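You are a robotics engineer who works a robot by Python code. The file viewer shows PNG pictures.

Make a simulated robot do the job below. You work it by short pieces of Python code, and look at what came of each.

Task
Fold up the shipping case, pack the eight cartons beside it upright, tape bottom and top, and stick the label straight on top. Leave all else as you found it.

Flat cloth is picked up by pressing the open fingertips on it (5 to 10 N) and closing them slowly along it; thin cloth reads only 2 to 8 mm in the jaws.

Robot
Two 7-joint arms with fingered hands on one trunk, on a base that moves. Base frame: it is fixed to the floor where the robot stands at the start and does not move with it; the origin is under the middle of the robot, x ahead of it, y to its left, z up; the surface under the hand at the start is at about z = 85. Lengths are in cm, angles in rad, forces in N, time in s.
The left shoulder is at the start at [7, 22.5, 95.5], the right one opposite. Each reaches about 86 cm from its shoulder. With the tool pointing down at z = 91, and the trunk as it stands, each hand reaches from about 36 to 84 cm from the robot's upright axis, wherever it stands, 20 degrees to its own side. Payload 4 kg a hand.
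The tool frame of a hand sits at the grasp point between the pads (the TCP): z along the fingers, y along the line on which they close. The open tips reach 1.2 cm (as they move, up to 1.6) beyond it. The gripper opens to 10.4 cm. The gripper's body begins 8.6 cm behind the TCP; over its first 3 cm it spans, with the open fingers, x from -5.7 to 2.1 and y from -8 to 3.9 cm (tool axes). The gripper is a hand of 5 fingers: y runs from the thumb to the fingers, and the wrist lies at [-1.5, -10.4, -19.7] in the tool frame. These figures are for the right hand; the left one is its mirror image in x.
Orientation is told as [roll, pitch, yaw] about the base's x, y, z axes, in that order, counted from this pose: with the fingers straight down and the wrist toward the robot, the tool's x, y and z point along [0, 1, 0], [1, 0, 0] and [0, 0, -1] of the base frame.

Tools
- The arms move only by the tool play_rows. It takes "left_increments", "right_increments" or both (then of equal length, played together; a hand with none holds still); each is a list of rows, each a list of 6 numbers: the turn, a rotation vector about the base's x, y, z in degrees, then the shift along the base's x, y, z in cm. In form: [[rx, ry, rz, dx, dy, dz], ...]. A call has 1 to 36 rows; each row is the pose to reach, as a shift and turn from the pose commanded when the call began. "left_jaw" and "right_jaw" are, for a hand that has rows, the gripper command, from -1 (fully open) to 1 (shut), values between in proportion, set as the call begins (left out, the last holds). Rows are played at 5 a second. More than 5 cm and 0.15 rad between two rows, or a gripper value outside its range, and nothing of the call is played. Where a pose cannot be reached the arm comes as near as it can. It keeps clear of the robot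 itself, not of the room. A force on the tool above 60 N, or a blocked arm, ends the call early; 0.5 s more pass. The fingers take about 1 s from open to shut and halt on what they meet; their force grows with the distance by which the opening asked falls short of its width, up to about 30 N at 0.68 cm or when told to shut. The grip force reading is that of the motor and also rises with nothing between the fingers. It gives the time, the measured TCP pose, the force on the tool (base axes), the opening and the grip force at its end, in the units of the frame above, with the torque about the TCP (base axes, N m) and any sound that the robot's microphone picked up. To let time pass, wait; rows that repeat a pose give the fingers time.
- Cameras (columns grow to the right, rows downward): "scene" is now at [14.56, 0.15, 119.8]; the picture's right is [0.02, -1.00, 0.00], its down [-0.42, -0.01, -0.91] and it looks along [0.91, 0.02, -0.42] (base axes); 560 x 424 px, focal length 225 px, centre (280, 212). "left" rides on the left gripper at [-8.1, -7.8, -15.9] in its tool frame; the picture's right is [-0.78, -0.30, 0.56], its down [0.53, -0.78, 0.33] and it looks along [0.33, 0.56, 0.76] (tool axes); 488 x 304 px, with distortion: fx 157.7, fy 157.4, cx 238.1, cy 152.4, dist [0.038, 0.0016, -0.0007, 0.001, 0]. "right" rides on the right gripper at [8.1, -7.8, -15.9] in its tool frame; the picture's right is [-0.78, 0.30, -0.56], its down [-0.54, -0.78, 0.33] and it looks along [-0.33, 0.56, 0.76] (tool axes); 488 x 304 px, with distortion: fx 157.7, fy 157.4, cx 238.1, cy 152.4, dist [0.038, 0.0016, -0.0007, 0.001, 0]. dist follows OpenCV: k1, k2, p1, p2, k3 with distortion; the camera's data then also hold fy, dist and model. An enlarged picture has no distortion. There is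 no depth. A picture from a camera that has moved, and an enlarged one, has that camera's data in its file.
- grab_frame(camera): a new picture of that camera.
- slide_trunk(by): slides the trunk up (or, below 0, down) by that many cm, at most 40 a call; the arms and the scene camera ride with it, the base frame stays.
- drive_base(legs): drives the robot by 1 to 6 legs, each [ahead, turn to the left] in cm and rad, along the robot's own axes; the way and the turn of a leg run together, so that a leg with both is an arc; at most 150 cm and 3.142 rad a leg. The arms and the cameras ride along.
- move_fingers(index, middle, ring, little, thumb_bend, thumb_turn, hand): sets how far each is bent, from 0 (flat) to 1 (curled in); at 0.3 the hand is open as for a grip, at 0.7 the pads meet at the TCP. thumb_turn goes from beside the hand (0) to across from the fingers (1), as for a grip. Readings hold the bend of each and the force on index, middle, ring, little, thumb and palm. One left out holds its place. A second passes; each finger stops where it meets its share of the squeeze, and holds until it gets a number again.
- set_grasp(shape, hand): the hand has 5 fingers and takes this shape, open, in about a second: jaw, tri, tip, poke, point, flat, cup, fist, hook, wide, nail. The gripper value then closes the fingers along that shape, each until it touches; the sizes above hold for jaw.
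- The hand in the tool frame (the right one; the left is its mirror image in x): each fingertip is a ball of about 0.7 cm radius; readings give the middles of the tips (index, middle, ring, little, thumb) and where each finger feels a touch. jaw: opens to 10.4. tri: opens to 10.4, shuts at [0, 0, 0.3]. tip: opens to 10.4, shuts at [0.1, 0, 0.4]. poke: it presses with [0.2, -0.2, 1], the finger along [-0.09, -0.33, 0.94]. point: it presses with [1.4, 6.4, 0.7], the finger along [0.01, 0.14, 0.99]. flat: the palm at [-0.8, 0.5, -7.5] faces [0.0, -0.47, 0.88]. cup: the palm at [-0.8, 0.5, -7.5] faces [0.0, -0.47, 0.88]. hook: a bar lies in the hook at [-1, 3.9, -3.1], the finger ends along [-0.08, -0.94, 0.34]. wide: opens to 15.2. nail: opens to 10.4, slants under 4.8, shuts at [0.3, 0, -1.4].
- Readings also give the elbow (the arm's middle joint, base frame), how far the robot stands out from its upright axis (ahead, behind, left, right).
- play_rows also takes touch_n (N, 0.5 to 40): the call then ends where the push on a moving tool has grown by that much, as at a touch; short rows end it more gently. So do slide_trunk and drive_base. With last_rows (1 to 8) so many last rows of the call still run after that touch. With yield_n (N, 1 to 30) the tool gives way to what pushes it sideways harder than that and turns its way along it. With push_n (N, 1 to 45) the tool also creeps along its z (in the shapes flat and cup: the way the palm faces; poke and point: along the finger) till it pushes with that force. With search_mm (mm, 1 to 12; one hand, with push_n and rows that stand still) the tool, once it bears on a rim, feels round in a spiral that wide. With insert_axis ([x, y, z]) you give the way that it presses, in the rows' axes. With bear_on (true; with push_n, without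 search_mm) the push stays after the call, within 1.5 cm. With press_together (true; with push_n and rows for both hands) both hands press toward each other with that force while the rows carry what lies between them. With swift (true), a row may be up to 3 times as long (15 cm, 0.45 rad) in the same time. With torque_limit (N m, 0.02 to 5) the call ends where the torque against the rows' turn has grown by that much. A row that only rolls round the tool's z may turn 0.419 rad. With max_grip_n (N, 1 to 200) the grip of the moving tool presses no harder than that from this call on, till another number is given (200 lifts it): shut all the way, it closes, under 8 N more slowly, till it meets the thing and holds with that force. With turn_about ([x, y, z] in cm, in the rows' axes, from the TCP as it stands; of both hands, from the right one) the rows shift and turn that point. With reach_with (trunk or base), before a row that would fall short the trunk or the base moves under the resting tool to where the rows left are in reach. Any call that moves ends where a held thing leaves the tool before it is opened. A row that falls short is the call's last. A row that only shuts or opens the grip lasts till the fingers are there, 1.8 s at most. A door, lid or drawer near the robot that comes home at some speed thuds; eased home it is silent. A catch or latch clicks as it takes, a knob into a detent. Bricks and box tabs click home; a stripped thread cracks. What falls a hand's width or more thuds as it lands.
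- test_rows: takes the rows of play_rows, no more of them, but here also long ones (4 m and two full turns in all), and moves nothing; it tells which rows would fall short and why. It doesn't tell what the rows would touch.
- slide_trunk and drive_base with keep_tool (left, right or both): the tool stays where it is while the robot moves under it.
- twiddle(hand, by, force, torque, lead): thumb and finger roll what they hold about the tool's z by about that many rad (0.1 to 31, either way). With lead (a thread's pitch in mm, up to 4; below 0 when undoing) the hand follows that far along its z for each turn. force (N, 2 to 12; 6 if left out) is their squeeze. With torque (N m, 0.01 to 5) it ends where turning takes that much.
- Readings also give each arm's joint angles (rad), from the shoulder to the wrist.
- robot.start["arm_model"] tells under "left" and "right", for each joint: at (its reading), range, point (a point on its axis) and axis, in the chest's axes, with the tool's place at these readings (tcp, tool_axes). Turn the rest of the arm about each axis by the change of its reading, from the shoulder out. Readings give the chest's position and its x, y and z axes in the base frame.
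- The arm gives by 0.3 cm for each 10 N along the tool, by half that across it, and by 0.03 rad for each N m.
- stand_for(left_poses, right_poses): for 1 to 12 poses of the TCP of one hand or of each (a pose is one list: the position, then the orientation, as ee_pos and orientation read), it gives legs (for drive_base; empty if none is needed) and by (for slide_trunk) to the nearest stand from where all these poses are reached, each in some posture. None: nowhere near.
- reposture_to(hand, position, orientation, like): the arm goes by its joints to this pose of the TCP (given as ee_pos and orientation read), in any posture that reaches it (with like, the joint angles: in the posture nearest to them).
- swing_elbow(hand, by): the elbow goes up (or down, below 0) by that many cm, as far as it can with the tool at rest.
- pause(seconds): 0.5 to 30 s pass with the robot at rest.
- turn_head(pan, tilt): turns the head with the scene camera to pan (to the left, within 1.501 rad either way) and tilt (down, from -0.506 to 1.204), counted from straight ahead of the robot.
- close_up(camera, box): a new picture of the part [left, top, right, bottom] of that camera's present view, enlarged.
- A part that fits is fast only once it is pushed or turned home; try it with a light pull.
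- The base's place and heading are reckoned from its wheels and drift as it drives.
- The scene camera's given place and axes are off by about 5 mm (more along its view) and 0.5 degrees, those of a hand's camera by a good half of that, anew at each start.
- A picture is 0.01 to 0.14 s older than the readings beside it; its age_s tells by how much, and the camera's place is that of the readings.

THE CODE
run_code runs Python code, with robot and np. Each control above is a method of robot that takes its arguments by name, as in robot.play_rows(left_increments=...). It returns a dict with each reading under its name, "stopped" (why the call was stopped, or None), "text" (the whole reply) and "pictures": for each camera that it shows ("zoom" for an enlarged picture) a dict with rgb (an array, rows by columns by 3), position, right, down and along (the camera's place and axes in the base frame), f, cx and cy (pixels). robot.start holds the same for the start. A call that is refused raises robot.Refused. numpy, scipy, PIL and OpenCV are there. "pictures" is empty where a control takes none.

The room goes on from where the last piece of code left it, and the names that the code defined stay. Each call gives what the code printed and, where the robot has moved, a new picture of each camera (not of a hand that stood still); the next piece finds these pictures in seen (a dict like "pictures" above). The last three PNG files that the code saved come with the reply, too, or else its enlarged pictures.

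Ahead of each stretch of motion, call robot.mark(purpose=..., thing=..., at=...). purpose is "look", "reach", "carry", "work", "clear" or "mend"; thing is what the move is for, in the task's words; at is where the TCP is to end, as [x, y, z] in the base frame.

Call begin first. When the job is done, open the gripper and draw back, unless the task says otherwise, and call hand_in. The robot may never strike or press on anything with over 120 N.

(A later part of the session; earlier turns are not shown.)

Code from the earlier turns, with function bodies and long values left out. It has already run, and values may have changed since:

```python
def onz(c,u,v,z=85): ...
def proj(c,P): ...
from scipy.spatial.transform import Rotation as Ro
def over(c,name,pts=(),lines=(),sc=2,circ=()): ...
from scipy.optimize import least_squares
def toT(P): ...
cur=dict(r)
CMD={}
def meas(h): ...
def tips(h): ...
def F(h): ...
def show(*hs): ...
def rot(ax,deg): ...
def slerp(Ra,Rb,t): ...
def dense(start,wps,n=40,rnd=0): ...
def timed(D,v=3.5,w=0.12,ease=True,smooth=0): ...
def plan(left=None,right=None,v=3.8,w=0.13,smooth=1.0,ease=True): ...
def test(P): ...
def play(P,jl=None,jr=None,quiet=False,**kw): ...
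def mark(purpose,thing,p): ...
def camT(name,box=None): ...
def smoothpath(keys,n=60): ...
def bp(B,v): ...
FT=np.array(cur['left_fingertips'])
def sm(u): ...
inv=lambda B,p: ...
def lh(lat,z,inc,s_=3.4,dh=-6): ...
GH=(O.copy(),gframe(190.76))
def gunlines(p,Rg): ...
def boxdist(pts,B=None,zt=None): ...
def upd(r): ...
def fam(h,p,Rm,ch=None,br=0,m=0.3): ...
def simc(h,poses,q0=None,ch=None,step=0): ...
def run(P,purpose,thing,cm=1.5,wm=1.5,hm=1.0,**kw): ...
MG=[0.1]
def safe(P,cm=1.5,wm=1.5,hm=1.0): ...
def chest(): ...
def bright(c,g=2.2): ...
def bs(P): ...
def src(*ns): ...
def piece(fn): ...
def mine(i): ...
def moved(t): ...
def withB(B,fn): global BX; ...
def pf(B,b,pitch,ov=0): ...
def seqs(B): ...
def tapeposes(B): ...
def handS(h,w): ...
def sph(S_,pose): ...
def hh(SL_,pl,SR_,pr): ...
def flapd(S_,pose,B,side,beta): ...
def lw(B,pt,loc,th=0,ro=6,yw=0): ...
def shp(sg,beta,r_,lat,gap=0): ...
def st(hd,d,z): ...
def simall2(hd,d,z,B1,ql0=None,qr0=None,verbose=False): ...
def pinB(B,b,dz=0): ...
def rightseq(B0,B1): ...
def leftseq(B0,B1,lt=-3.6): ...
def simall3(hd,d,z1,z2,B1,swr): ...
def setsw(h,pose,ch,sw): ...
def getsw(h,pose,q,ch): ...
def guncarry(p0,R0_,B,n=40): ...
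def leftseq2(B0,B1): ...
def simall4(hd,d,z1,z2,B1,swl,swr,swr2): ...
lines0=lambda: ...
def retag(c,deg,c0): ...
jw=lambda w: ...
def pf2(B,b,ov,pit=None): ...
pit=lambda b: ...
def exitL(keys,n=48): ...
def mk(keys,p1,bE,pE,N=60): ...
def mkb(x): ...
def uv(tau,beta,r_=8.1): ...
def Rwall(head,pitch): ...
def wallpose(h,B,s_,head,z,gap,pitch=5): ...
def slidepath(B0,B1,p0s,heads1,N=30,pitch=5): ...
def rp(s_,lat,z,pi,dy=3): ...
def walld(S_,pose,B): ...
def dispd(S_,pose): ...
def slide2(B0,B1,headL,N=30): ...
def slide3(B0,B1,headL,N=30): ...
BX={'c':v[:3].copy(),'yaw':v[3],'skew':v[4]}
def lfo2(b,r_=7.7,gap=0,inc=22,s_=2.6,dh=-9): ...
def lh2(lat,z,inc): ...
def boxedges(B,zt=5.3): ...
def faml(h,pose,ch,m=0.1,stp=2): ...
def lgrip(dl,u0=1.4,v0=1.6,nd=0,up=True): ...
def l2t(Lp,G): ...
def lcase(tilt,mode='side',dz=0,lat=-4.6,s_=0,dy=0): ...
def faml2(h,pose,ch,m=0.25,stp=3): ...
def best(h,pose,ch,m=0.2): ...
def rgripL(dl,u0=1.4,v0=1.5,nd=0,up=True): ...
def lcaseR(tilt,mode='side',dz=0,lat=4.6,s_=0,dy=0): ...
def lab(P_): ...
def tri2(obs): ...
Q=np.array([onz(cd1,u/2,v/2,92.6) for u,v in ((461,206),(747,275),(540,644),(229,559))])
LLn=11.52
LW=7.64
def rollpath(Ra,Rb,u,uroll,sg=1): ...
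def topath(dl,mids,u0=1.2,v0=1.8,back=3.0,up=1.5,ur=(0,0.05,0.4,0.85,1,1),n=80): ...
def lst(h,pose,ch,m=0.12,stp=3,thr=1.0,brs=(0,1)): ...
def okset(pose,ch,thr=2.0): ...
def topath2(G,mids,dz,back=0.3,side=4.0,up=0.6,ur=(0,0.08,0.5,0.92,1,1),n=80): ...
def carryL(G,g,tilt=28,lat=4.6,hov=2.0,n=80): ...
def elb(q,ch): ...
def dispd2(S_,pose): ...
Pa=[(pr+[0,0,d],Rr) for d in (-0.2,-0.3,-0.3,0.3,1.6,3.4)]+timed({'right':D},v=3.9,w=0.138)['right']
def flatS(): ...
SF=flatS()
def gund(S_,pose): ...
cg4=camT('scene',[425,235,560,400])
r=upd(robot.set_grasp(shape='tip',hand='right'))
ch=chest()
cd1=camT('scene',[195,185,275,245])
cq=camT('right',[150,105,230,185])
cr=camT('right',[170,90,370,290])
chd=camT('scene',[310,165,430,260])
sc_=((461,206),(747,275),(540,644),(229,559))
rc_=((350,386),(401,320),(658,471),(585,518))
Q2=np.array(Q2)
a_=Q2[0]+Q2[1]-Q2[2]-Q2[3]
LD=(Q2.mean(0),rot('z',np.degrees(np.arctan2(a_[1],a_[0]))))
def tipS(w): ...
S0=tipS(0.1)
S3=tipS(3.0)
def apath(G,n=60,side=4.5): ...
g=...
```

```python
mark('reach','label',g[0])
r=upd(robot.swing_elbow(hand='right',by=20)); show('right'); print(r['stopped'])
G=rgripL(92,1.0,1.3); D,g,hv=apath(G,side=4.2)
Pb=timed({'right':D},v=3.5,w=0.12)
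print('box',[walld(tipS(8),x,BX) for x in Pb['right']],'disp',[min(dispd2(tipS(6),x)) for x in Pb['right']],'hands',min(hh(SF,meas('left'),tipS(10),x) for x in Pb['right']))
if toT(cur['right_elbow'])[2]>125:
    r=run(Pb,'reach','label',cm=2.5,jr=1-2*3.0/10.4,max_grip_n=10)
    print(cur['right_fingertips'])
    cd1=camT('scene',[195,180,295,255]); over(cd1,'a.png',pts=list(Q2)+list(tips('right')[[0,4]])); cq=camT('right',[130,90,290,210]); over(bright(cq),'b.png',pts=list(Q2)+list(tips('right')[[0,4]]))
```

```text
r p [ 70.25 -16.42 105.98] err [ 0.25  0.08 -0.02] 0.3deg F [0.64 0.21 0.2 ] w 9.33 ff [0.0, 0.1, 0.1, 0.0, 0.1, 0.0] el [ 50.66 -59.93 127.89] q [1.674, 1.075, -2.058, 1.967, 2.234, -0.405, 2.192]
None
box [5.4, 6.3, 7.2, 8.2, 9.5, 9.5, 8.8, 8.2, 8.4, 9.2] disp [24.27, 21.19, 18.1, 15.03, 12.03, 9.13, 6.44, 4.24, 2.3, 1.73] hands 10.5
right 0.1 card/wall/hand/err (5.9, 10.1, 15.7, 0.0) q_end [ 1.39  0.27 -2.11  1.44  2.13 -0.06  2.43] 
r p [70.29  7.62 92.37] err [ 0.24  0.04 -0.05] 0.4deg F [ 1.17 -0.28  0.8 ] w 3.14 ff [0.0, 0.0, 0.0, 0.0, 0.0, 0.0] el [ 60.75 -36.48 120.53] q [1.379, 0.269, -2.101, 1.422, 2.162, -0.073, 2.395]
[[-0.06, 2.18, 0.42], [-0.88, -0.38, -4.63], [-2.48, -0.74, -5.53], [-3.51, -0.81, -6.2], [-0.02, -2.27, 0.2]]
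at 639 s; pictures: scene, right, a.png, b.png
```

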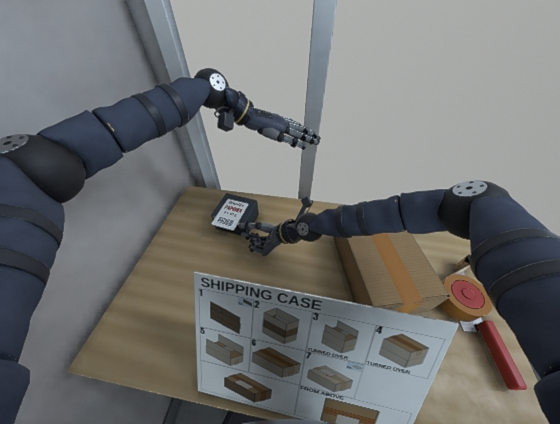

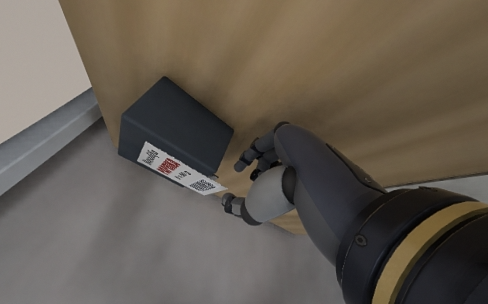

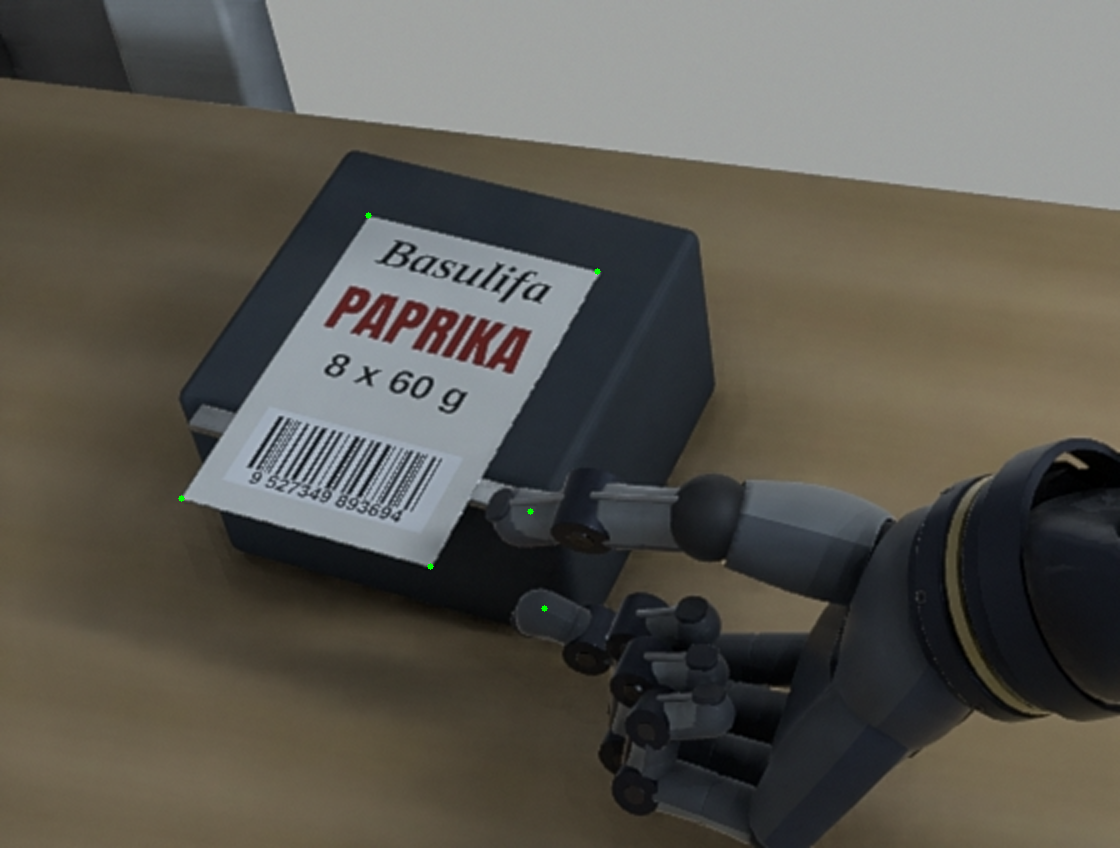

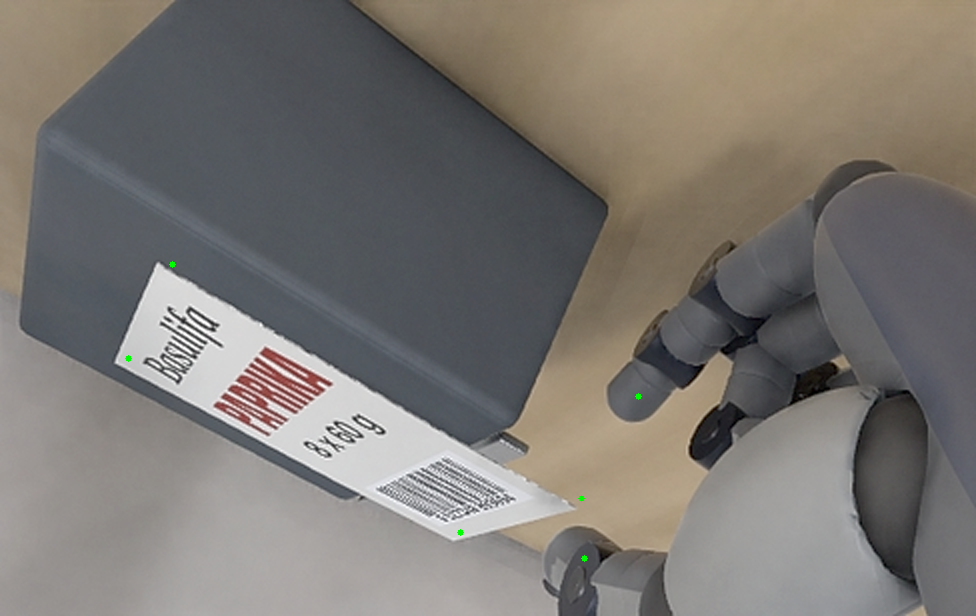

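```python
sc_=((368,215),(598,271),(430,566),(181,498)); rc_=((115,363),(158,263),(575,509),(454,542))
Q3=[]
for a,b in zip(sc_,rc_):
    x,e=tri2([(cd1,a[0]+4,a[1]-7),(cq,b[0]+4,b[1]+3)]); Q3.append(x); print(x,e)
Q3=np.array(Q3); a_=Q3[0]+Q3[1]-Q3[2]-Q3[3]; print([np.linalg.norm(Q3[i]-Q3[(i+1)%4]).round(2) for i in range(4)])
LD=(Q3.mean(0),rot('z',np.degrees(np.arctan2(a_[1],a_[0])))); print(LD)
for nm,u,v,z in (('bar tip',528,449,-0.15),('body corner',512,420,-0.2)): print(nm,lab(onz(cq,(u+4)/2,(v+3)/2,LD[0][2]+z)))
G=rgripL(92,1.05,1.3); g=l2t(LD,G); print(g[0],dispd2(S0,g),dispd2(S3,g))
```

```text
[82.25 16.75 92.64] 0.2
[81.21  9.14 92.6 ] 0.1
[69.75 10.68 92.6 ] 0.6
[70.76 18.25 92.61] 0.3
[np.float64(7.68), np.float64(11.56), np.float64(7.63), np.float64(11.59)]
(array([75.99, 13.71, 92.61]), array([[ 0.99,  0.13,  0.  ],
       [-0.13,  0.99, -0.  ],
       [-0.  ,  0.  ,  1.  ]]))
bar tip [-3.31 -5.16 -0.15]
body corner [-2.33 -5.96 -0.2 ]
[70.96 11.48 92.61] [0.23, 0.56] [0.3, 1.28]
at 639 s; pictures: none, as the robot has not moved
```

```python
gc_=(g[0]-[0.22,0,-0.03],g[1])
P=plan(right=[gc_],v=1.3)
r=run(P,'reach','label',cm=2.5)
if r is not None and not r['stopped'] and max(cur['right_finger forces'])<0.6:
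    print('tips in label frame',[lab(t) for t in tips('right')[[0,4]]])
    r=play({'right':[gc_]},jr=1.0,max_grip_n=10); print(cur['right_fingertips'],cur['right_grip_force'],cur.get('right_touch'))
cd1=camT('scene',[195,180,295,255]); over(cd1,'a.png',pts=list(Q3)); cq=camT('right',[130,90,290,210]); over(bright(cq),'b.png',pts=list(Q3))
```

```text
right 0.1 card/wall/hand/err (5.3, 32.7, 19.4, 0.0) q_end [ 1.36  0.17 -2.07  1.31  2.18 -0.11  2.4 ] 
r p [70.87 11.39 92.59] err [ 0.13 -0.09 -0.05] 0.3deg F [-0.06 -0.4  -0.5 ] w 3.14 ff [0.0, 0.0, 0.1, 0.1, 0.0, 0.0] el [ 60.72 -33.38 119.52] q [1.356, 0.166, -2.065, 1.299, 2.175, -0.117, 2.405]
tips in label frame [array([-4.85, -2.56, -2.2 ]), array([-4.8 , -2.76,  2.25])]
r p [70.85 11.36 92.58] err [ 0.11 -0.11 -0.06] 0.2deg F [-0.42  0.57 -0.3 ] w 0.0 ff [1.0, 0.0, 0.0, 0.0, 2.8, 0.0] el [ 60.57 -33.17 119.82] q [1.358, 0.166, -2.066, 1.3, 2.175, -0.115, 2.405]
[[0.18, 0.35, 0.4], [-0.88, -0.38, -4.63], [-2.48, -0.74, -5.53], [-3.51, -0.81, -6.2], [0.02, -0.85, 0.41]] 10.2 [[0.16, -0.2, 0.41], None, None, None, [-0.02, -0.18, 0.38]]
at 642 s; pictures: scene, right, a.png, b.png
```

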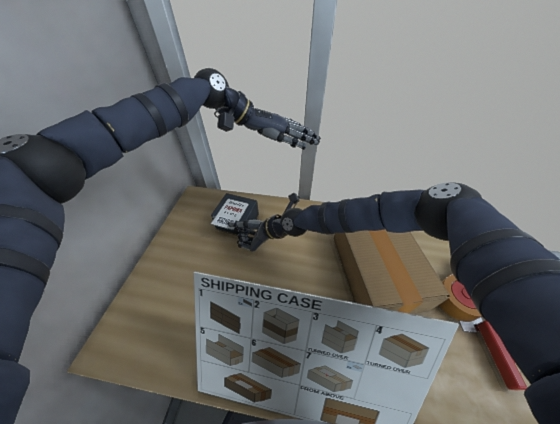

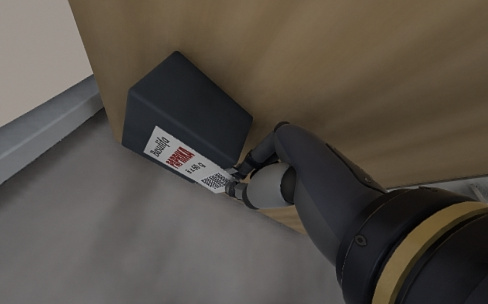

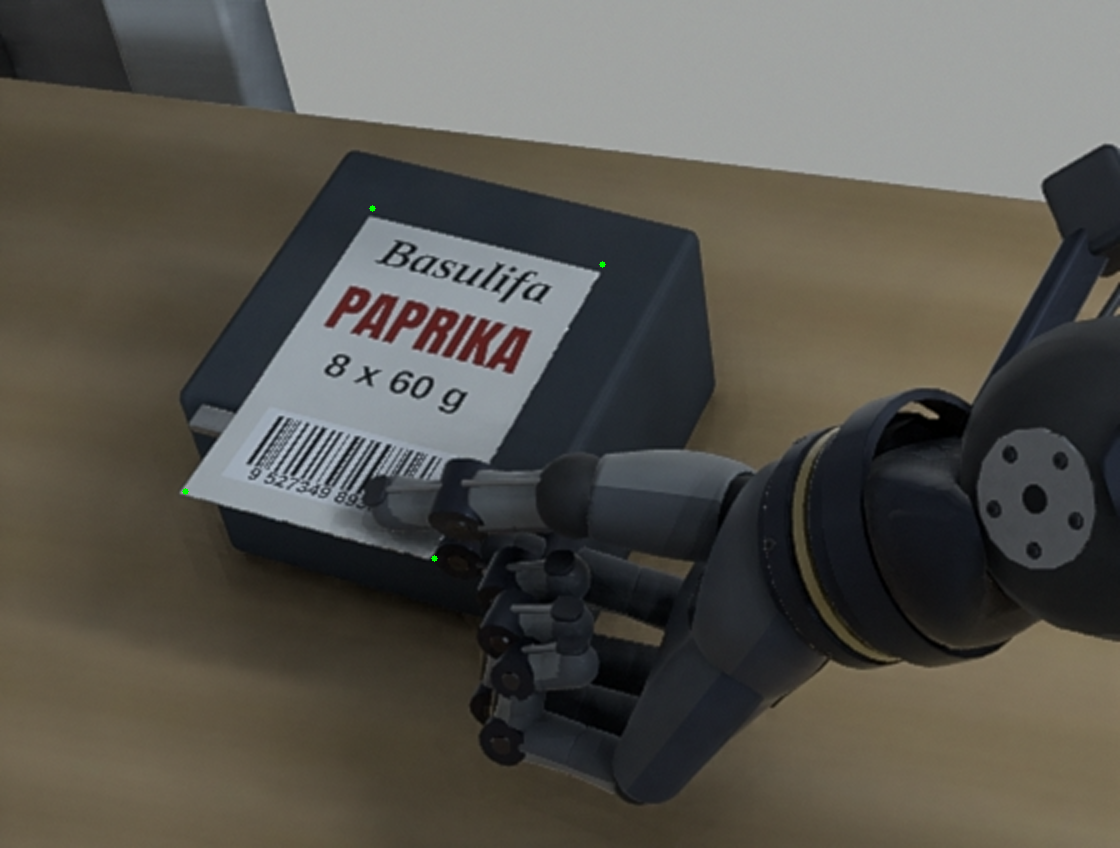

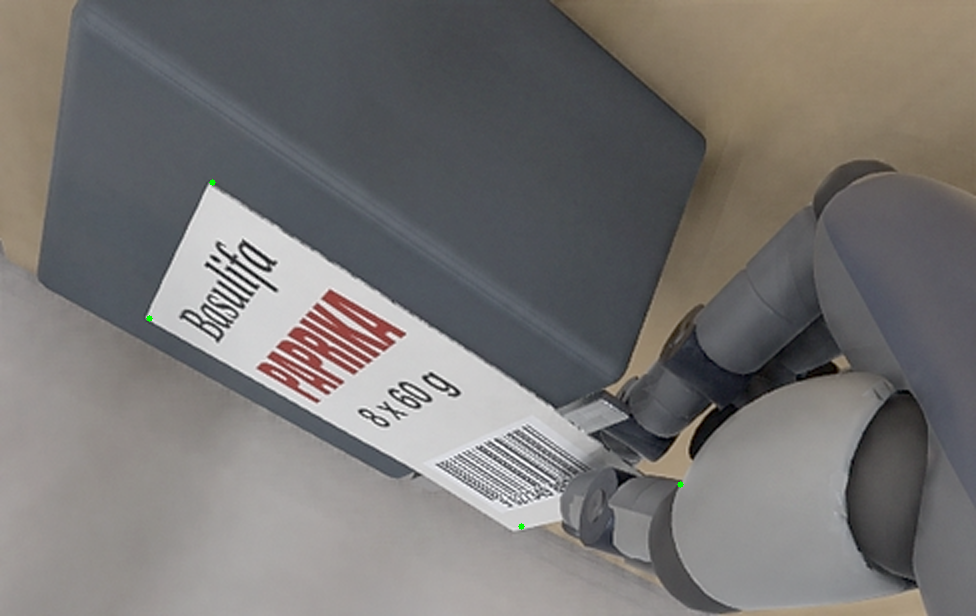

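```python
r=play({'right':[gc_]},jr=1.0,max_grip_n=18); print(cur['right_fingertips'],cur['right_grip_force'])
ax=LD[1][:,0]
P={'right':[(gc_[0]-a*ax+[0,0,b],gc_[1]) for a,b in ((0.15,0.15),(0.5,0.5),(1.0,1.1),(1.6,1.9),(2.1,2.8),(2.4,3.5))]}
r=run(P,'carry','label',cm=2.5); print(cur['right_fingertips'],cur['right_grip_force'],cur.get('right_touch'))
cd1=camT('scene',[195,180,295,255]); over(cd1,'a.png'); cq=camT('right',[130,90,290,210]); over(bright(cq),'b.png')
```

```text
r p [70.88 11.43 92.57] err [ 0.14 -0.05 -0.07] 0.3deg F [0.6  2.64 0.3 ] w 0.0 ff [16.5, 0.1, 0.1, 0.0, 16.7, 0.0] el [ 60.57 -33.09 119.84] q [1.358, 0.164, -2.066, 1.3, 2.175, -0.115, 2.407]
[[0.19, 0.16, 0.4], [-0.96, -0.31, -5.77], [-2.43, -0.62, -6.37], [-3.72, -0.6, -6.98], [-0.04, -0.67, 0.31]] 18.4
right 0.1 card/wall/hand/err (5.5, 35.7, 16.1, 0.0) q_end [ 1.56  0.11 -2.26  1.47  2.26  0.05  2.54] 
r p [68.59 11.71 96.09] err [ 0.23 -0.08 -0.05] 0.3deg F [-0.07  0.21 -0.5 ] w 0.0 ff [17.0, 0.0, 0.1, 0.0, 17.0, 0.0] el [ 61.37 -31.86 126.04] q [1.555, 0.113, -2.248, 1.459, 2.258, 0.031, 2.541]
[[0.19, 0.16, 0.4], [-0.98, -0.19, -5.9], [-2.48, -0.38, -6.51], [-3.68, -0.53, -7.1], [-0.04, -0.67, 0.31]] 18.5 [[0.12, -0.15, 0.26], None, None, None, [0.13, -0.13, 0.3]]
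at 645 s; pictures: scene, right, a.png, b.png
```

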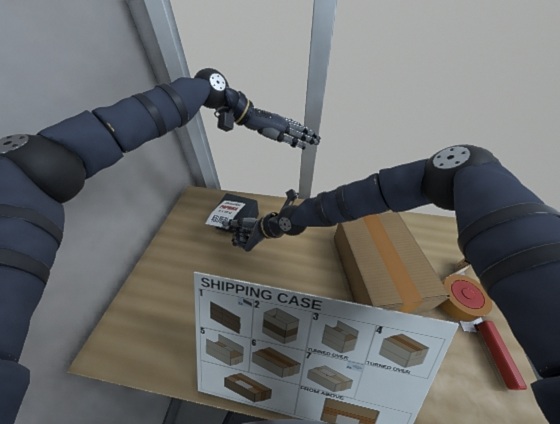

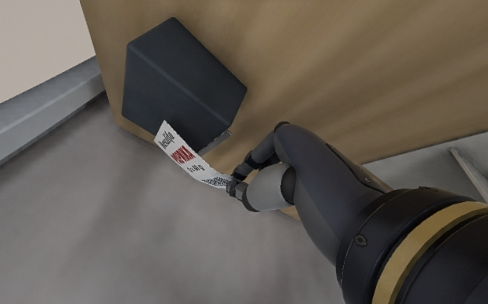

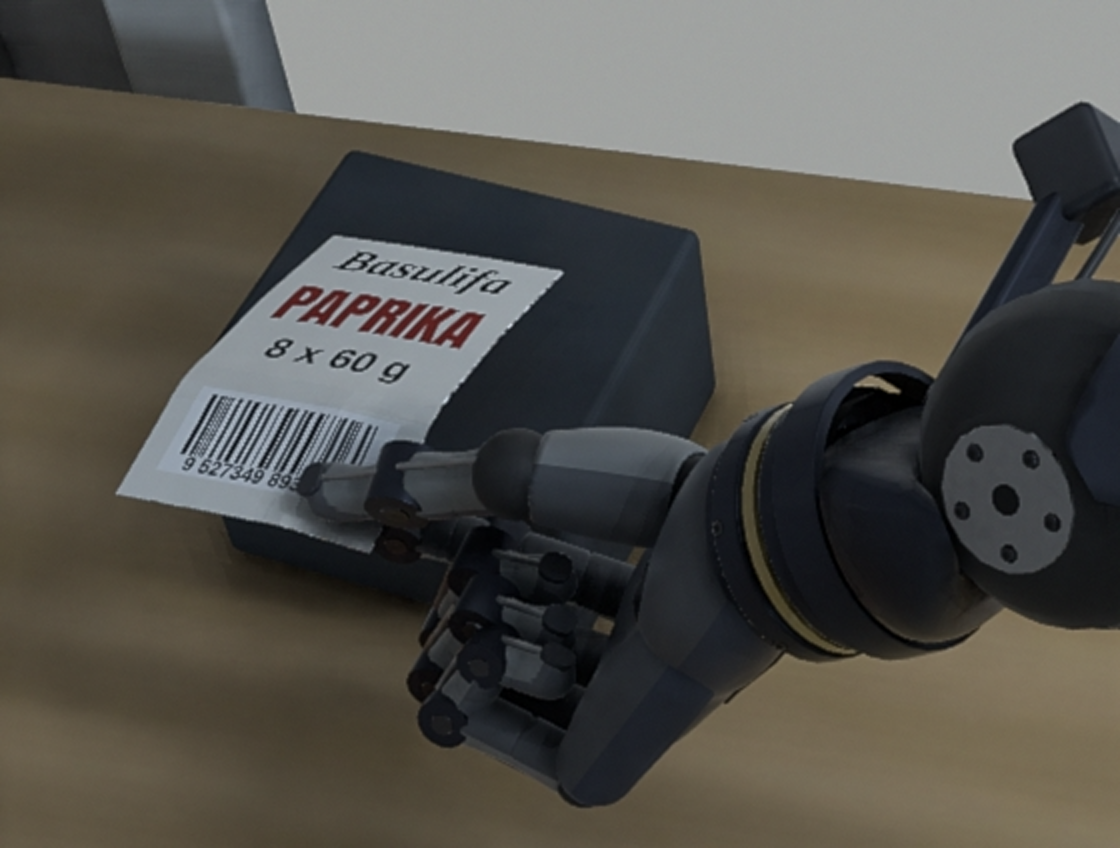

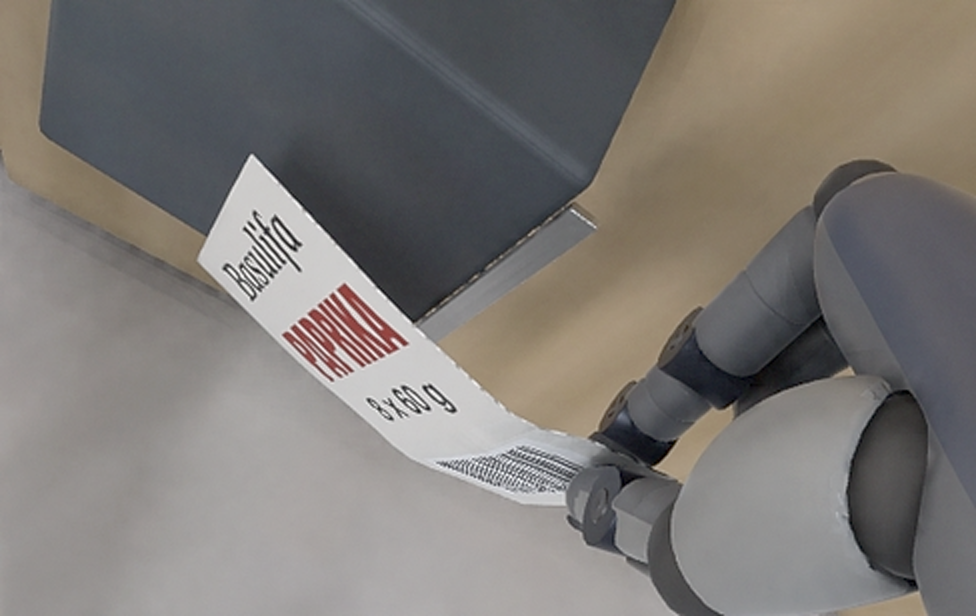

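```python
pts={'FL':((330,236),(198,261)),'FR':((564,271),(252,154)),'NL':((118,493),(527,504))}
L3={}
for k,(a,b) in pts.items():
    x,e=tri2([(cd1,a[0]+4,a[1]-7),(cq,b[0]+2,b[1]+1)]); L3[k]=x; print(k,x,e)
x,e=tri2([(cd1,186+4,375-7),(cq,418+2,462+1)]); print('kink L',x,e)
x,e=tri2([(cd1,445+4,402-7),(cq,535+2,430+1)]); print('kink R',x,e)
print('pinch',meas('right')[0]+meas('right')[1]@[0.1,-0.15,0.3])
d=L3['FL']-L3['FR']; print('far edge heading',np.degrees(np.arctan2(d[1],d[0]))-90, 'tilt',np.degrees(np.arcsin(d[2]/np.linalg.norm(d))),np.linalg.norm(d))
d=L3['FL']-L3['NL']; print('left edge heading',np.degrees(np.arctan2(d[1],d[0])),d)
cl=camT('left'); cl2=camT('left',[280,215,440,304]); over(bright(cl2),'a.png')
cz=camT('scene',[200,192,260,237]); over(bright(cz),'b.png'); cq2=camT('right',[155,112,255,202]); over(bright(cq2),'c.png')
```

```text
FL [79.68 16.74 94.31] 0.0
FR [78.46  9.06 95.46] 0.4
NL [68.52 18.39 95.52] 0.6
kink L [72.17 17.78 96.16] 1.9
kink R [71.43  9.95 97.3 ] 4.4
pinch [68.72 12.   96.24]
far edge heading -8.96595087371034 tilt -8.386224667416586 7.859247029169524
left edge heading -8.428392249243831 [11.16 -1.65 -1.21]
at 645 s; pictures: a.png, b.png, c.png
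```

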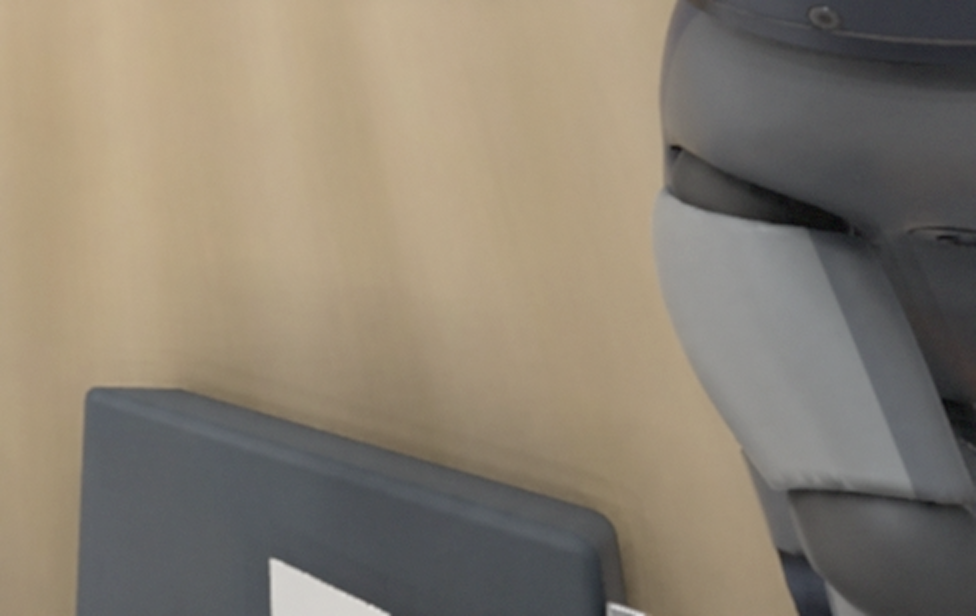

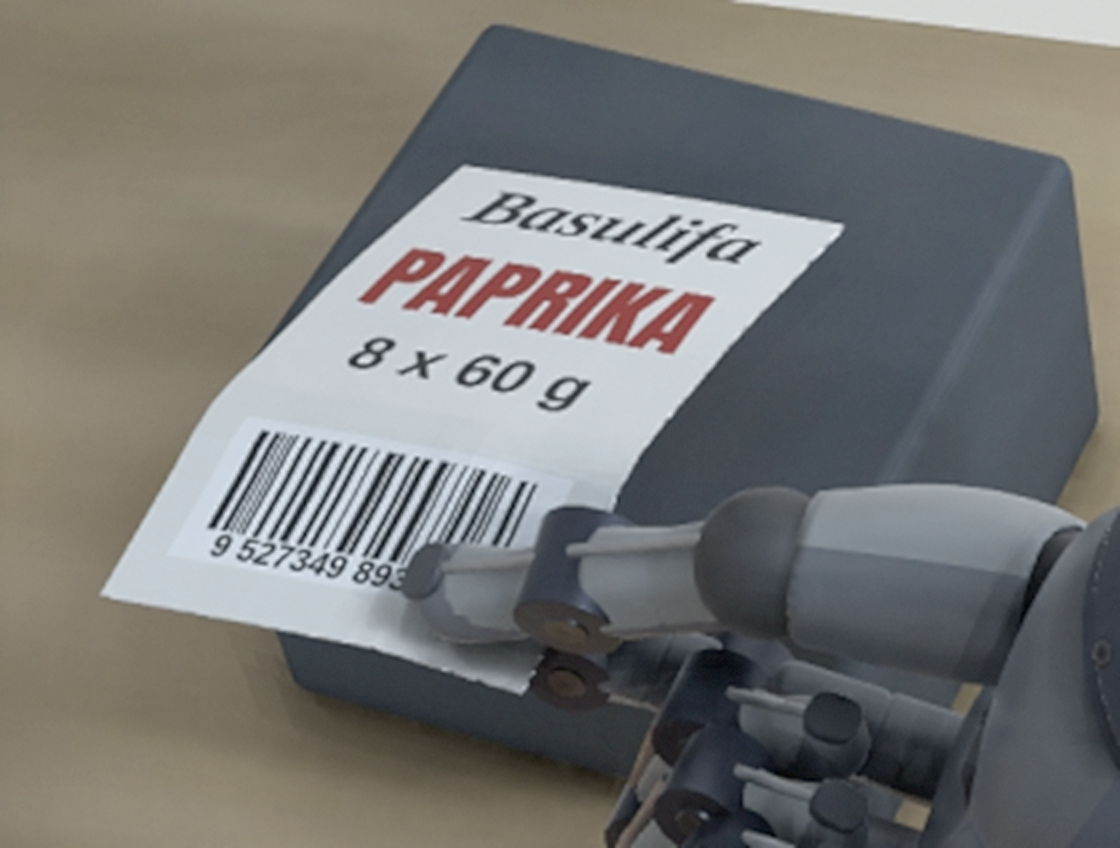

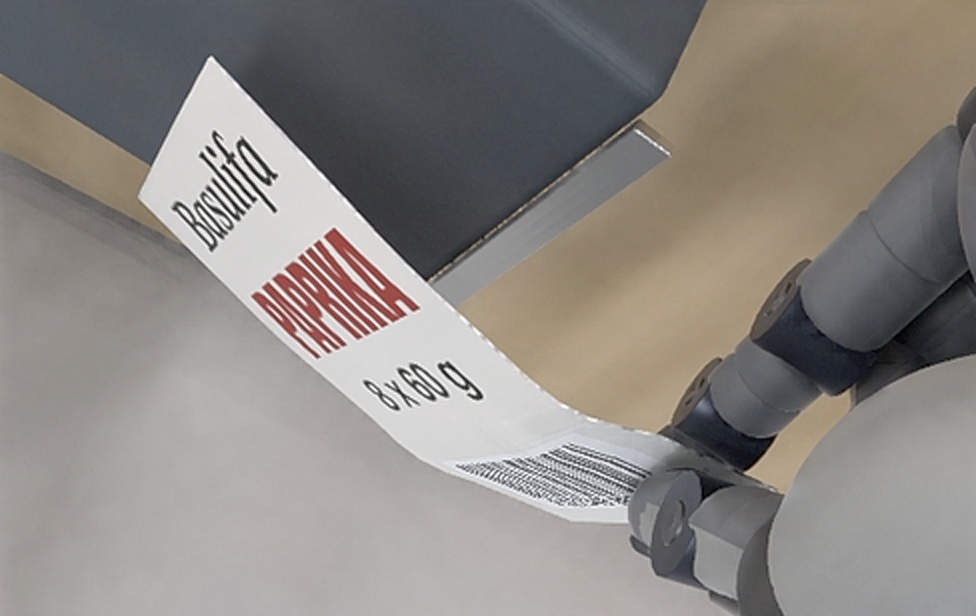

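```python
def labpts(Lp,bend,tl=3.75):
    p,Rm=Lp; b=np.radians(bend); d=np.array([np.cos(b),0,-np.sin(b)])*(LLn-tl); y=np.array([0,LW/2,0]); n=np.array([-tl,0,0])
    return {k:p+Rm@v for k,v in dict(NL=n+y,NR=n-y,KL=y,KR=-y,FL=d+y,FR=d-y).items()}
def lablines(Lp,bend,tl=3.75):
    q=labpts(Lp,bend,tl); return [(q[a],q[b]) for a,b in (('NL','NR'),('KL','KR'),('FL','FR'),('NL','KL'),('KL','FL'),('NR','KR'),('KR','FR'))]
def fitlab(obs,Lp0,bend0,tl=None):
    mk=lambda x:(Lp0[0]+x[:3],Ro.from_rotvec(np.radians(x[3:6])).as_matrix()@Lp0[1])
    f=lambda x:np.r_[np.concatenate([(proj(c,labpts(mk(x),x[6],tl or x[7])[k])-[u/2,v/2])*w for k,c,u,v,w in obs]),(x[7]-3.75)*0.5]
    so_=least_squares(f,np.r_[np.zeros(6),bend0,3.75]); print('labfit',so_.x,'res',np.abs(so_.fun).max().round(1)); return mk(so_.x),so_.x[6],so_.x[7]
ks=1120/60/(1120/100); kq=976/100/(976/160)
obs=[('FL',cz,462+6,164-11,.6),('FR',cz,845+6,224-11,.6),('NL',cz,102+6,596-11,.6),('NR',cz,526+6,693-11,.6),('KL',cz,218+6,396-11,.25),('KR',cz,640+6,452-11,.25),
     ('FL',cq2,140+3,196+2,.6),('FR',cq2,211+3,57+2,.6),('NL',cq2,572+3,520+2,.6),('KL',cq2,415+3,455+2,.25),('KR',cq2,555+3,402+2,.25)]
Lp,bend,tl=fitlab(obs,(np.array([71.7,13.9,96.7]),rot('z',-8)@rot('x',-8)@rot('y',-10)),25)
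over(bright(cq2),'c.png',lines=lablines(Lp,bend,tl))
p,Rm=meas('right'); LG=(Lp[1].T@(p-Lp[0]),Lp[1].T@Rm); print(LG, 'pinch in tab frame',LG[0]+LG[1]@[0.1,-0.15,0.3])
ZTOP=5.1
def tabpose(tau,beta,lat=4.6,dz=0,s_=0,dy=0):
    """tab pitched down tau, body pitched down beta, far edge on the top (+dz)"""
    Rl=rot('z',BX['yaw']-90+dy); far=bp(BX,[s_-LLn/2,lat,ZTOP+dz]); b=np.radians(beta)
    return far-Rl@np.array([np.cos(b),0,-np.sin(b)])*(LLn-tl),Rl@rot('y',tau)
def layp(*a,**k): return l2t(tabpose(*a,**k),LG)
for tau in (10,25,40,55):
    print(tau,[(beta,walld(S0,layp(tau,beta),BX)) for beta in (10,15,20,25,30,35)], best('right',layp(tau,22),ch))
```

```text
labfit [ 0.45  0.21 -0.18  1.23  1.66 -0.72 21.21  4.31] res 1.7
(array([-3.24, -2.82, -0.32]), array([[ 0.99, -0.14, -0.03],
       [ 0.05,  0.12,  0.99],
       [-0.14, -0.98,  0.12]])) pinch in tab frame [-3.13 -2.54 -0.15]
10 [(10, -2.3), (15, -1.7), (20, -1.6), (25, -1.1), (30, -1.0), (35, -0.5)] clr 7.4 sw -5 ok (-5, 25) el [ 44. -62. 115.] wr [ 74. -61. 106.] q [ 0.64  1.1  -0.83  1.13  2.25 -1.8   1.47] hand 23.6
25 [(10, -1.7), (15, -1.1), (20, -1.0), (25, -0.5), (30, 0.1), (35, 0.6)] clr 8.3 sw 20 ok (20, 20) el [ 48. -61. 121.] wr [ 76. -60. 106.] q [ 1.18  1.1  -1.7   1.03  2.6  -1.81  1.51] hand 22.7
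40 [(10, -1.0), (15, -0.4), (20, 0.2), (25, 0.8), (30, 1.4), (35, 1.9)] none
55 [(10, 0.4), (15, 1.0), (20, 1.6), (25, 2.2), (30, 2.7), (35, 3.2)] none
at 645 s; pictures: c.png
```

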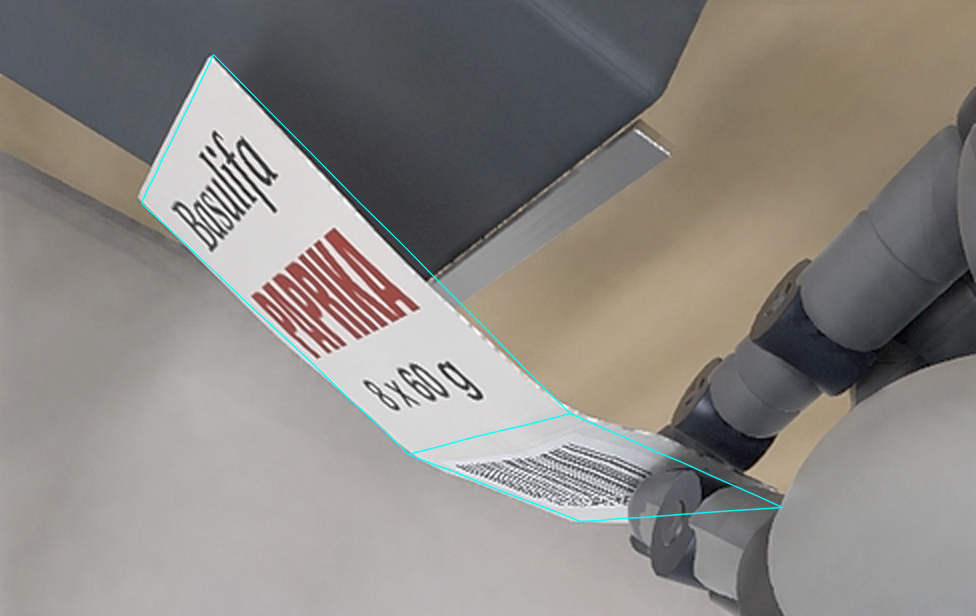

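```python
def tabpose(tau,beta,lat=4.6,dz=0,s_=0,dy=0,nu=0):
    Rl=rot('z',BX['yaw']-90+dy); far=bp(BX,[s_-LLn/2,lat,ZTOP+dz]); b=np.radians(beta); Rn=Rl@rot('x',-nu)
    return far-Rn@np.array([np.cos(b),0,-np.sin(b)])*(LLn-tl),Rn@rot('y',tau)
def rng(pose,ch,m=0.15):
    o=[f_ for f_ in fam('right',*pose,ch,0,m) if f_[3][2]<1 and f_[3][6]>0]
    return (o[0][0],o[-1][0],o[len(o)//2][3].round(1).tolist()) if o else None
for nu in (0,6):
  for tau,beta in ((25,33),(35,27),(45,20)):
    x=layp(tau,beta,lat=4.8,nu=nu,dz=0.066*nu)
    print('nu',nu,tau,beta,'clr',walld(S0,x,BX),'gun',gund(S0,x),'h %.1f'%(inv(BX,x[0])[2]-ZTOP))
    for dz in (0,6,12): print('    ',dz,rng(x,(ch[0]+[0,0,dz],ch[1])))
```

```text
nu 0 25 33 clr 0.4 gun 6.1 h 5.0
     0 (15, 25, [1.2, 1.1, -1.7, 1.0, 2.6, -1.8, 1.5])
     6 (15, 30, [1.1, 1.0, -1.7, 0.8, 2.6, -1.8, 1.4])
     12 None
nu 0 35 27 clr 0.6 gun 5.9 h 4.9
     0 None
     6 None
     12 None
nu 0 45 20 clr 0.7 gun 5.8 h 4.5
     0 None
     6 None
     12 None
nu 6 25 33 clr 1.3 gun 7.4 h 5.7
     0 (5, 30, [1.3, 1.1, -1.8, 1.1, 2.6, -1.7, 1.6])
     6 (0, 30, [1.0, 1.1, -1.5, 1.0, 2.4, -1.8, 1.5])
     12 (0, 35, [1.0, 0.9, -1.6, 0.8, 2.4, -1.7, 1.4])
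nu 6 35 27 clr 1.5 gun 7.3 h 5.5
     0 (20, 30, [1.4, 1.1, -2.0, 1.1, 2.6, -1.8, 1.7])
     6 (20, 30, [1.2, 1.0, -1.8, 0.9, 2.6, -1.8, 1.6])
     12 (25, 35, [1.1, 0.8, -1.8, 0.7, 2.6, -1.8, 1.5])
nu 6 45 20 clr 1.6 gun 7.1 h 5.2
     0 None
     6 None
     12 None
at 645 s; pictures: none, as the robot has not moved
```

```python
def chordG(Lp,bend,tl,pose):
    q=labpts(Lp,bend,tl); x=q['FL']-q['NL']; x/=np.linalg.norm(x); y=Lp[1][:,1]; Rc_=np.array([x,y,np.cross(x,y)]).T; o=(q['FL']+q['NL'])/2
    return Rc_.T@(pose[0]-o),Rc_.T@pose[1]
CG=chordG(Lp,bend,tl,meas('right')); print(CG)
def sidep(nu,dz=0,lat=0.9,s_=0,dy=0,pit=0):
    return l2t((bp(BX,[s_,lat,ZTOP+dz]),rot('z',BX['yaw']-90+dy)@rot('y',pit)@rot('x',-nu)),CG)
for nu in (22,26,30,34): x=sidep(nu); print(nu,walld(S0,x,BX),inv(BX,x[0]),rng(x,ch))
NU=30
p0,Ra=CMD['right']; he=sidep(NU,dz=1.6)
keys=[p0,p0+[-0.3,-3,2.5],(67.3,-5,102),(66,-22,104),he[0]+[-0.3,5,2.2],he[0]]
U=smoothpath([(u,) for u in (0,0.05,0.3,0.7,0.97,1)],80)[:,0]
DR=[(p,slerp(Ra,he[1],u)) for p,u in zip(smoothpath(keys,80),U)]
def lpin(lat,z,s_=0.6,inc=20,dh=-17): return lh(lat,z,inc,s_=s_,dh=dh)
pl,Rl=CMD['left']; hl_=lpin(-5.0,10.5)
KL=smoothpath([pl,pl,pl,pl+[-2,-1,-0.5],(pl+hl_[0])/2+[0,1.5,1.5],hl_[0]+[0.8,1.2,1],hl_[0]],80); UL=smoothpath([(u,) for u in (0,0,0,0.08,0.5,0.95,1)],80)[:,0]
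DL=[(p,slerp(Rl,hl_[1],u)) for p,u in zip(KL,UL)]
P=timed({'right':DR,'left':DL},v=3.2,w=0.1); print(len(P['right']))
print('hands',[hh(SF,a,S0,b) for a,b in zip(P['left'],P['right'])])
def labat(pose): 
    Rm=pose[1]@LG[1].T; return np.array(list(labpts((pose[0]-Rm@LG[0],Rm),bend,tl).values()))
print('label-box',[round(float(boxdist(labat(x)).min()),1) for x in P['right']],'zmin',[round(float(labat(x)[:,2].min()),1) for x in P['right'][:8]])
print('label-left',[round(float((np.linalg.norm(labat(b)[:,None]-sph(SF,a)[0][None],axis=2)-SF[:,3]).min()),1) for a,b in zip(P['left'],P['right'])])
print('hand-box',[walld(S0,x,BX) for x in P['right']])
print(test(P)); print(safe(P)); simc('right',P['right'],step=4); simc('left',P['left']+[lpin(1.6,5.5)],step=6)
x=lpin(1.6,5.5); print([inv(BX,x[0]+x[1]@f).round(1).tolist() for f in FT])
```

```text
(array([-4.56, -6.64, -0.07]), array([[ 0.99,  0.09, -0.06],
       [ 0.05,  0.12,  0.99],
       [ 0.09, -0.99,  0.11]]))
22 -0.9 [4.56 7.09 7.53] (-35, 25, [0.4, 1.3, -0.5, 1.6, 2.0, -1.4, 1.4])
26 -0.6 [4.56 6.9  7.95] (-35, 20, [0.4, 1.3, -0.5, 1.6, 1.9, -1.4, 1.5])
30 0.0 [4.56 6.69 8.36] (-35, 20, [0.4, 1.3, -0.5, 1.7, 1.8, -1.4, 1.5])
34 0.6 [4.56 6.45 8.76] (-35, 15, [0.3, 1.3, -0.4, 1.7, 1.7, -1.5, 1.6])
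20
hands [9.1, 7.4, 6.8, 7.0, 7.6, 8.6, 9.8, 11.2, 12.8, 14.2, 13.9, 12.8, 11.9, 11.5, 10.6, 9.5, 8.3, 7.8, 9.5, 10.2]
label-box [28.7, 26.3, 23.7, 21.2, 18.6, 16.2, 13.9, 11.9, 10.3, 9.1, 8.6, 8.3, 6.4, 5.0, 4.5, 4.2, 3.8, 3.3, 2.2, 1.3] zmin [95.8, 97.3, 98.2, 98.9, 99.5, 100.0, 100.4, 100.8]
label-left [17.6, 15.5, 14.2, 13.6, 13.6, 13.6, 13.4, 12.8, 12.1, 11.5, 10.7, 9.4, 8.6, 7.6, 6.4, 5.6, 4.0, 2.6, 4.3, 5.3]
hand-box [15.0, 14.6, 14.0, 13.7, 12.6, 10.5, 8.5, 6.8, 5.8, 5.2, 4.6, 4.7, 4.6, 4.5, 4.3, 4.1, 3.8, 3.4, 2.4, 1.6]
every row is in reach
right 0.1 card/wall/hand/err (9.8, 3.2, 15.0, 0.0) q_end [ 1.88  1.4  -2.22  1.7   2.13 -1.18  1.41] 
left 0.1 card/wall/hand/err (8.8, 8.3, 7.4, 0.0) q_end [ 1.44  0.26 -1.77  1.54  1.95 -0.66 -0.73] 
True
r 3 e0.0 el [ 60.91 -41.51 130.67] wr [ 65.59 -16.89 112.3 ] card 11.7 wall 27.5 hand 15.0 [ 1.71  0.41 -2.25  1.76  2.19 -0.09  2.47]
r 7 e0.0 el [ 56.01 -53.35 130.8 ] wr [ 66.62 -27.98 116.33] card 13.7 wall 15.7 hand 15.6 [ 1.75  0.8  -2.17  1.91  2.16 -0.44  2.21]
r 11 e0.0 el [ 49.1  -60.85 130.87] wr [ 67.48 -38.51 119.53] card 15.6 wall 8.1 hand 16.3 [ 1.84  1.11 -2.17  1.93  2.18 -0.81  1.91]
r 15 e0.0 el [ 43.46 -64.58 129.71] wr [ 67.64 -47.63 120.04] card 16.5 wall 4.4 hand 17.8 [ 1.9   1.32 -2.2   1.85  2.13 -1.08  1.65]
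r 19 e0.0 el [ 41.09 -65.71 128.59] wr [ 68.11 -54.83 117.76] card 16.7 wall 3.3 hand 20.4 [ 1.88  1.4  -2.22  1.7   2.13 -1.18  1.41]
l 5 e0.0 el [ 49.57  25.79 128.32] wr [ 77.28  11.77 129.22] card 15.8 wall 9.4 hand 24.3 [ 1.59  0.41 -1.56  1.12  2.19 -0.98 -0.87]
l 11 e0.0 el [ 48.97  26.8  127.3 ] wr [ 73.47   7.72 126.21] card 15.8 wall 8.4 hand 18.9 [ 1.56  0.45 -1.6   1.35  2.14 -0.89 -0.82]
l 17 e0.0 el [ 51.08  22.21 123.45] wr [ 66.5   -3.89 116.64] card 9.6 wall 13.0 hand 8.1 [ 1.45  0.29 -1.75  1.55  1.97 -0.68 -0.74]
l 20 e0.0 el [ 52.55  14.11 119.17] wr [ 67.83 -11.55 110.62] card 3.9 wall 21.1 hand 10.3 [ 1.32  0.04 -1.77  1.26  1.95 -0.65 -0.81]
[[2.3, -0.3, 5.9], [0.6, 1.6, 5.5], [-1.8, 1.4, 5.9], [-4.7, -0.4, 6.7], [4.0, -5.1, 7.6]]
at 645 s; pictures: scene
```

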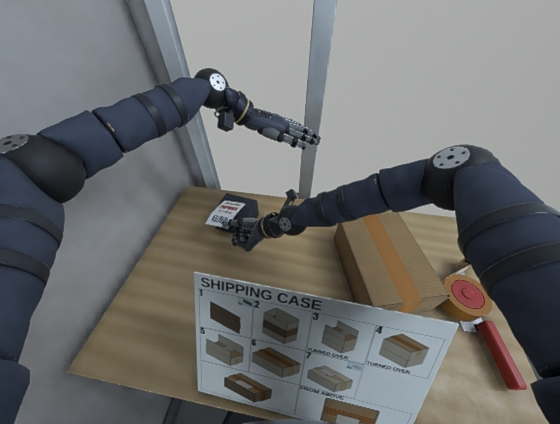

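```python
a,ra=sph(S0,meas('right'))
over(bright(cq2),'c.png',circ=[(a[i],ra[i]) for i in (0,3,6,9,13,16)]); over(bright(cz),'b.png',circ=[(a[i],ra[i]) for i in (0,3,6,9,13,16)])
cz3=camT('scene',[215,210,275,255]); over(bright(cz3),'a.png',circ=[(a[i],ra[i]) for i in (0,3,6,9,10,13,16,20,23,30,33)])
x=sidep(30); a,ra=sph(S0,x); q=np.array([inv(BX,v) for v in a]); d=np.c_[np.abs(q[:,0])-13.33,np.abs(q[:,1])-9.33,q[:,2]-5.1]; dd=np.linalg.norm(np.maximum(d,0),axis=1)+np.minimum(d.max(1),0)-ra
for i in np.argsort(dd)[:5]: print(i,S0[i],q[i],dd[i].round(2))
```

```text
4 [ 0.47  3.27 -1.55  0.9 ] [3.71 9.35 6.02] 0.02
5 [ 0.35  2.8  -0.87  0.9 ] [3.92 8.55 6.17] 0.17
3 [ 0.6   3.73 -2.21  0.9 ] [ 3.5  10.12  5.87] 0.2
6 [ 0.22  2.34 -0.21  0.8 ] [4.12 7.78 6.31] 0.41
13 [-0.94  2.7  -2.13  0.9 ] [5.13 9.78 6.69] 0.75
at 645 s; pictures: c.png, b.png, a.png
```

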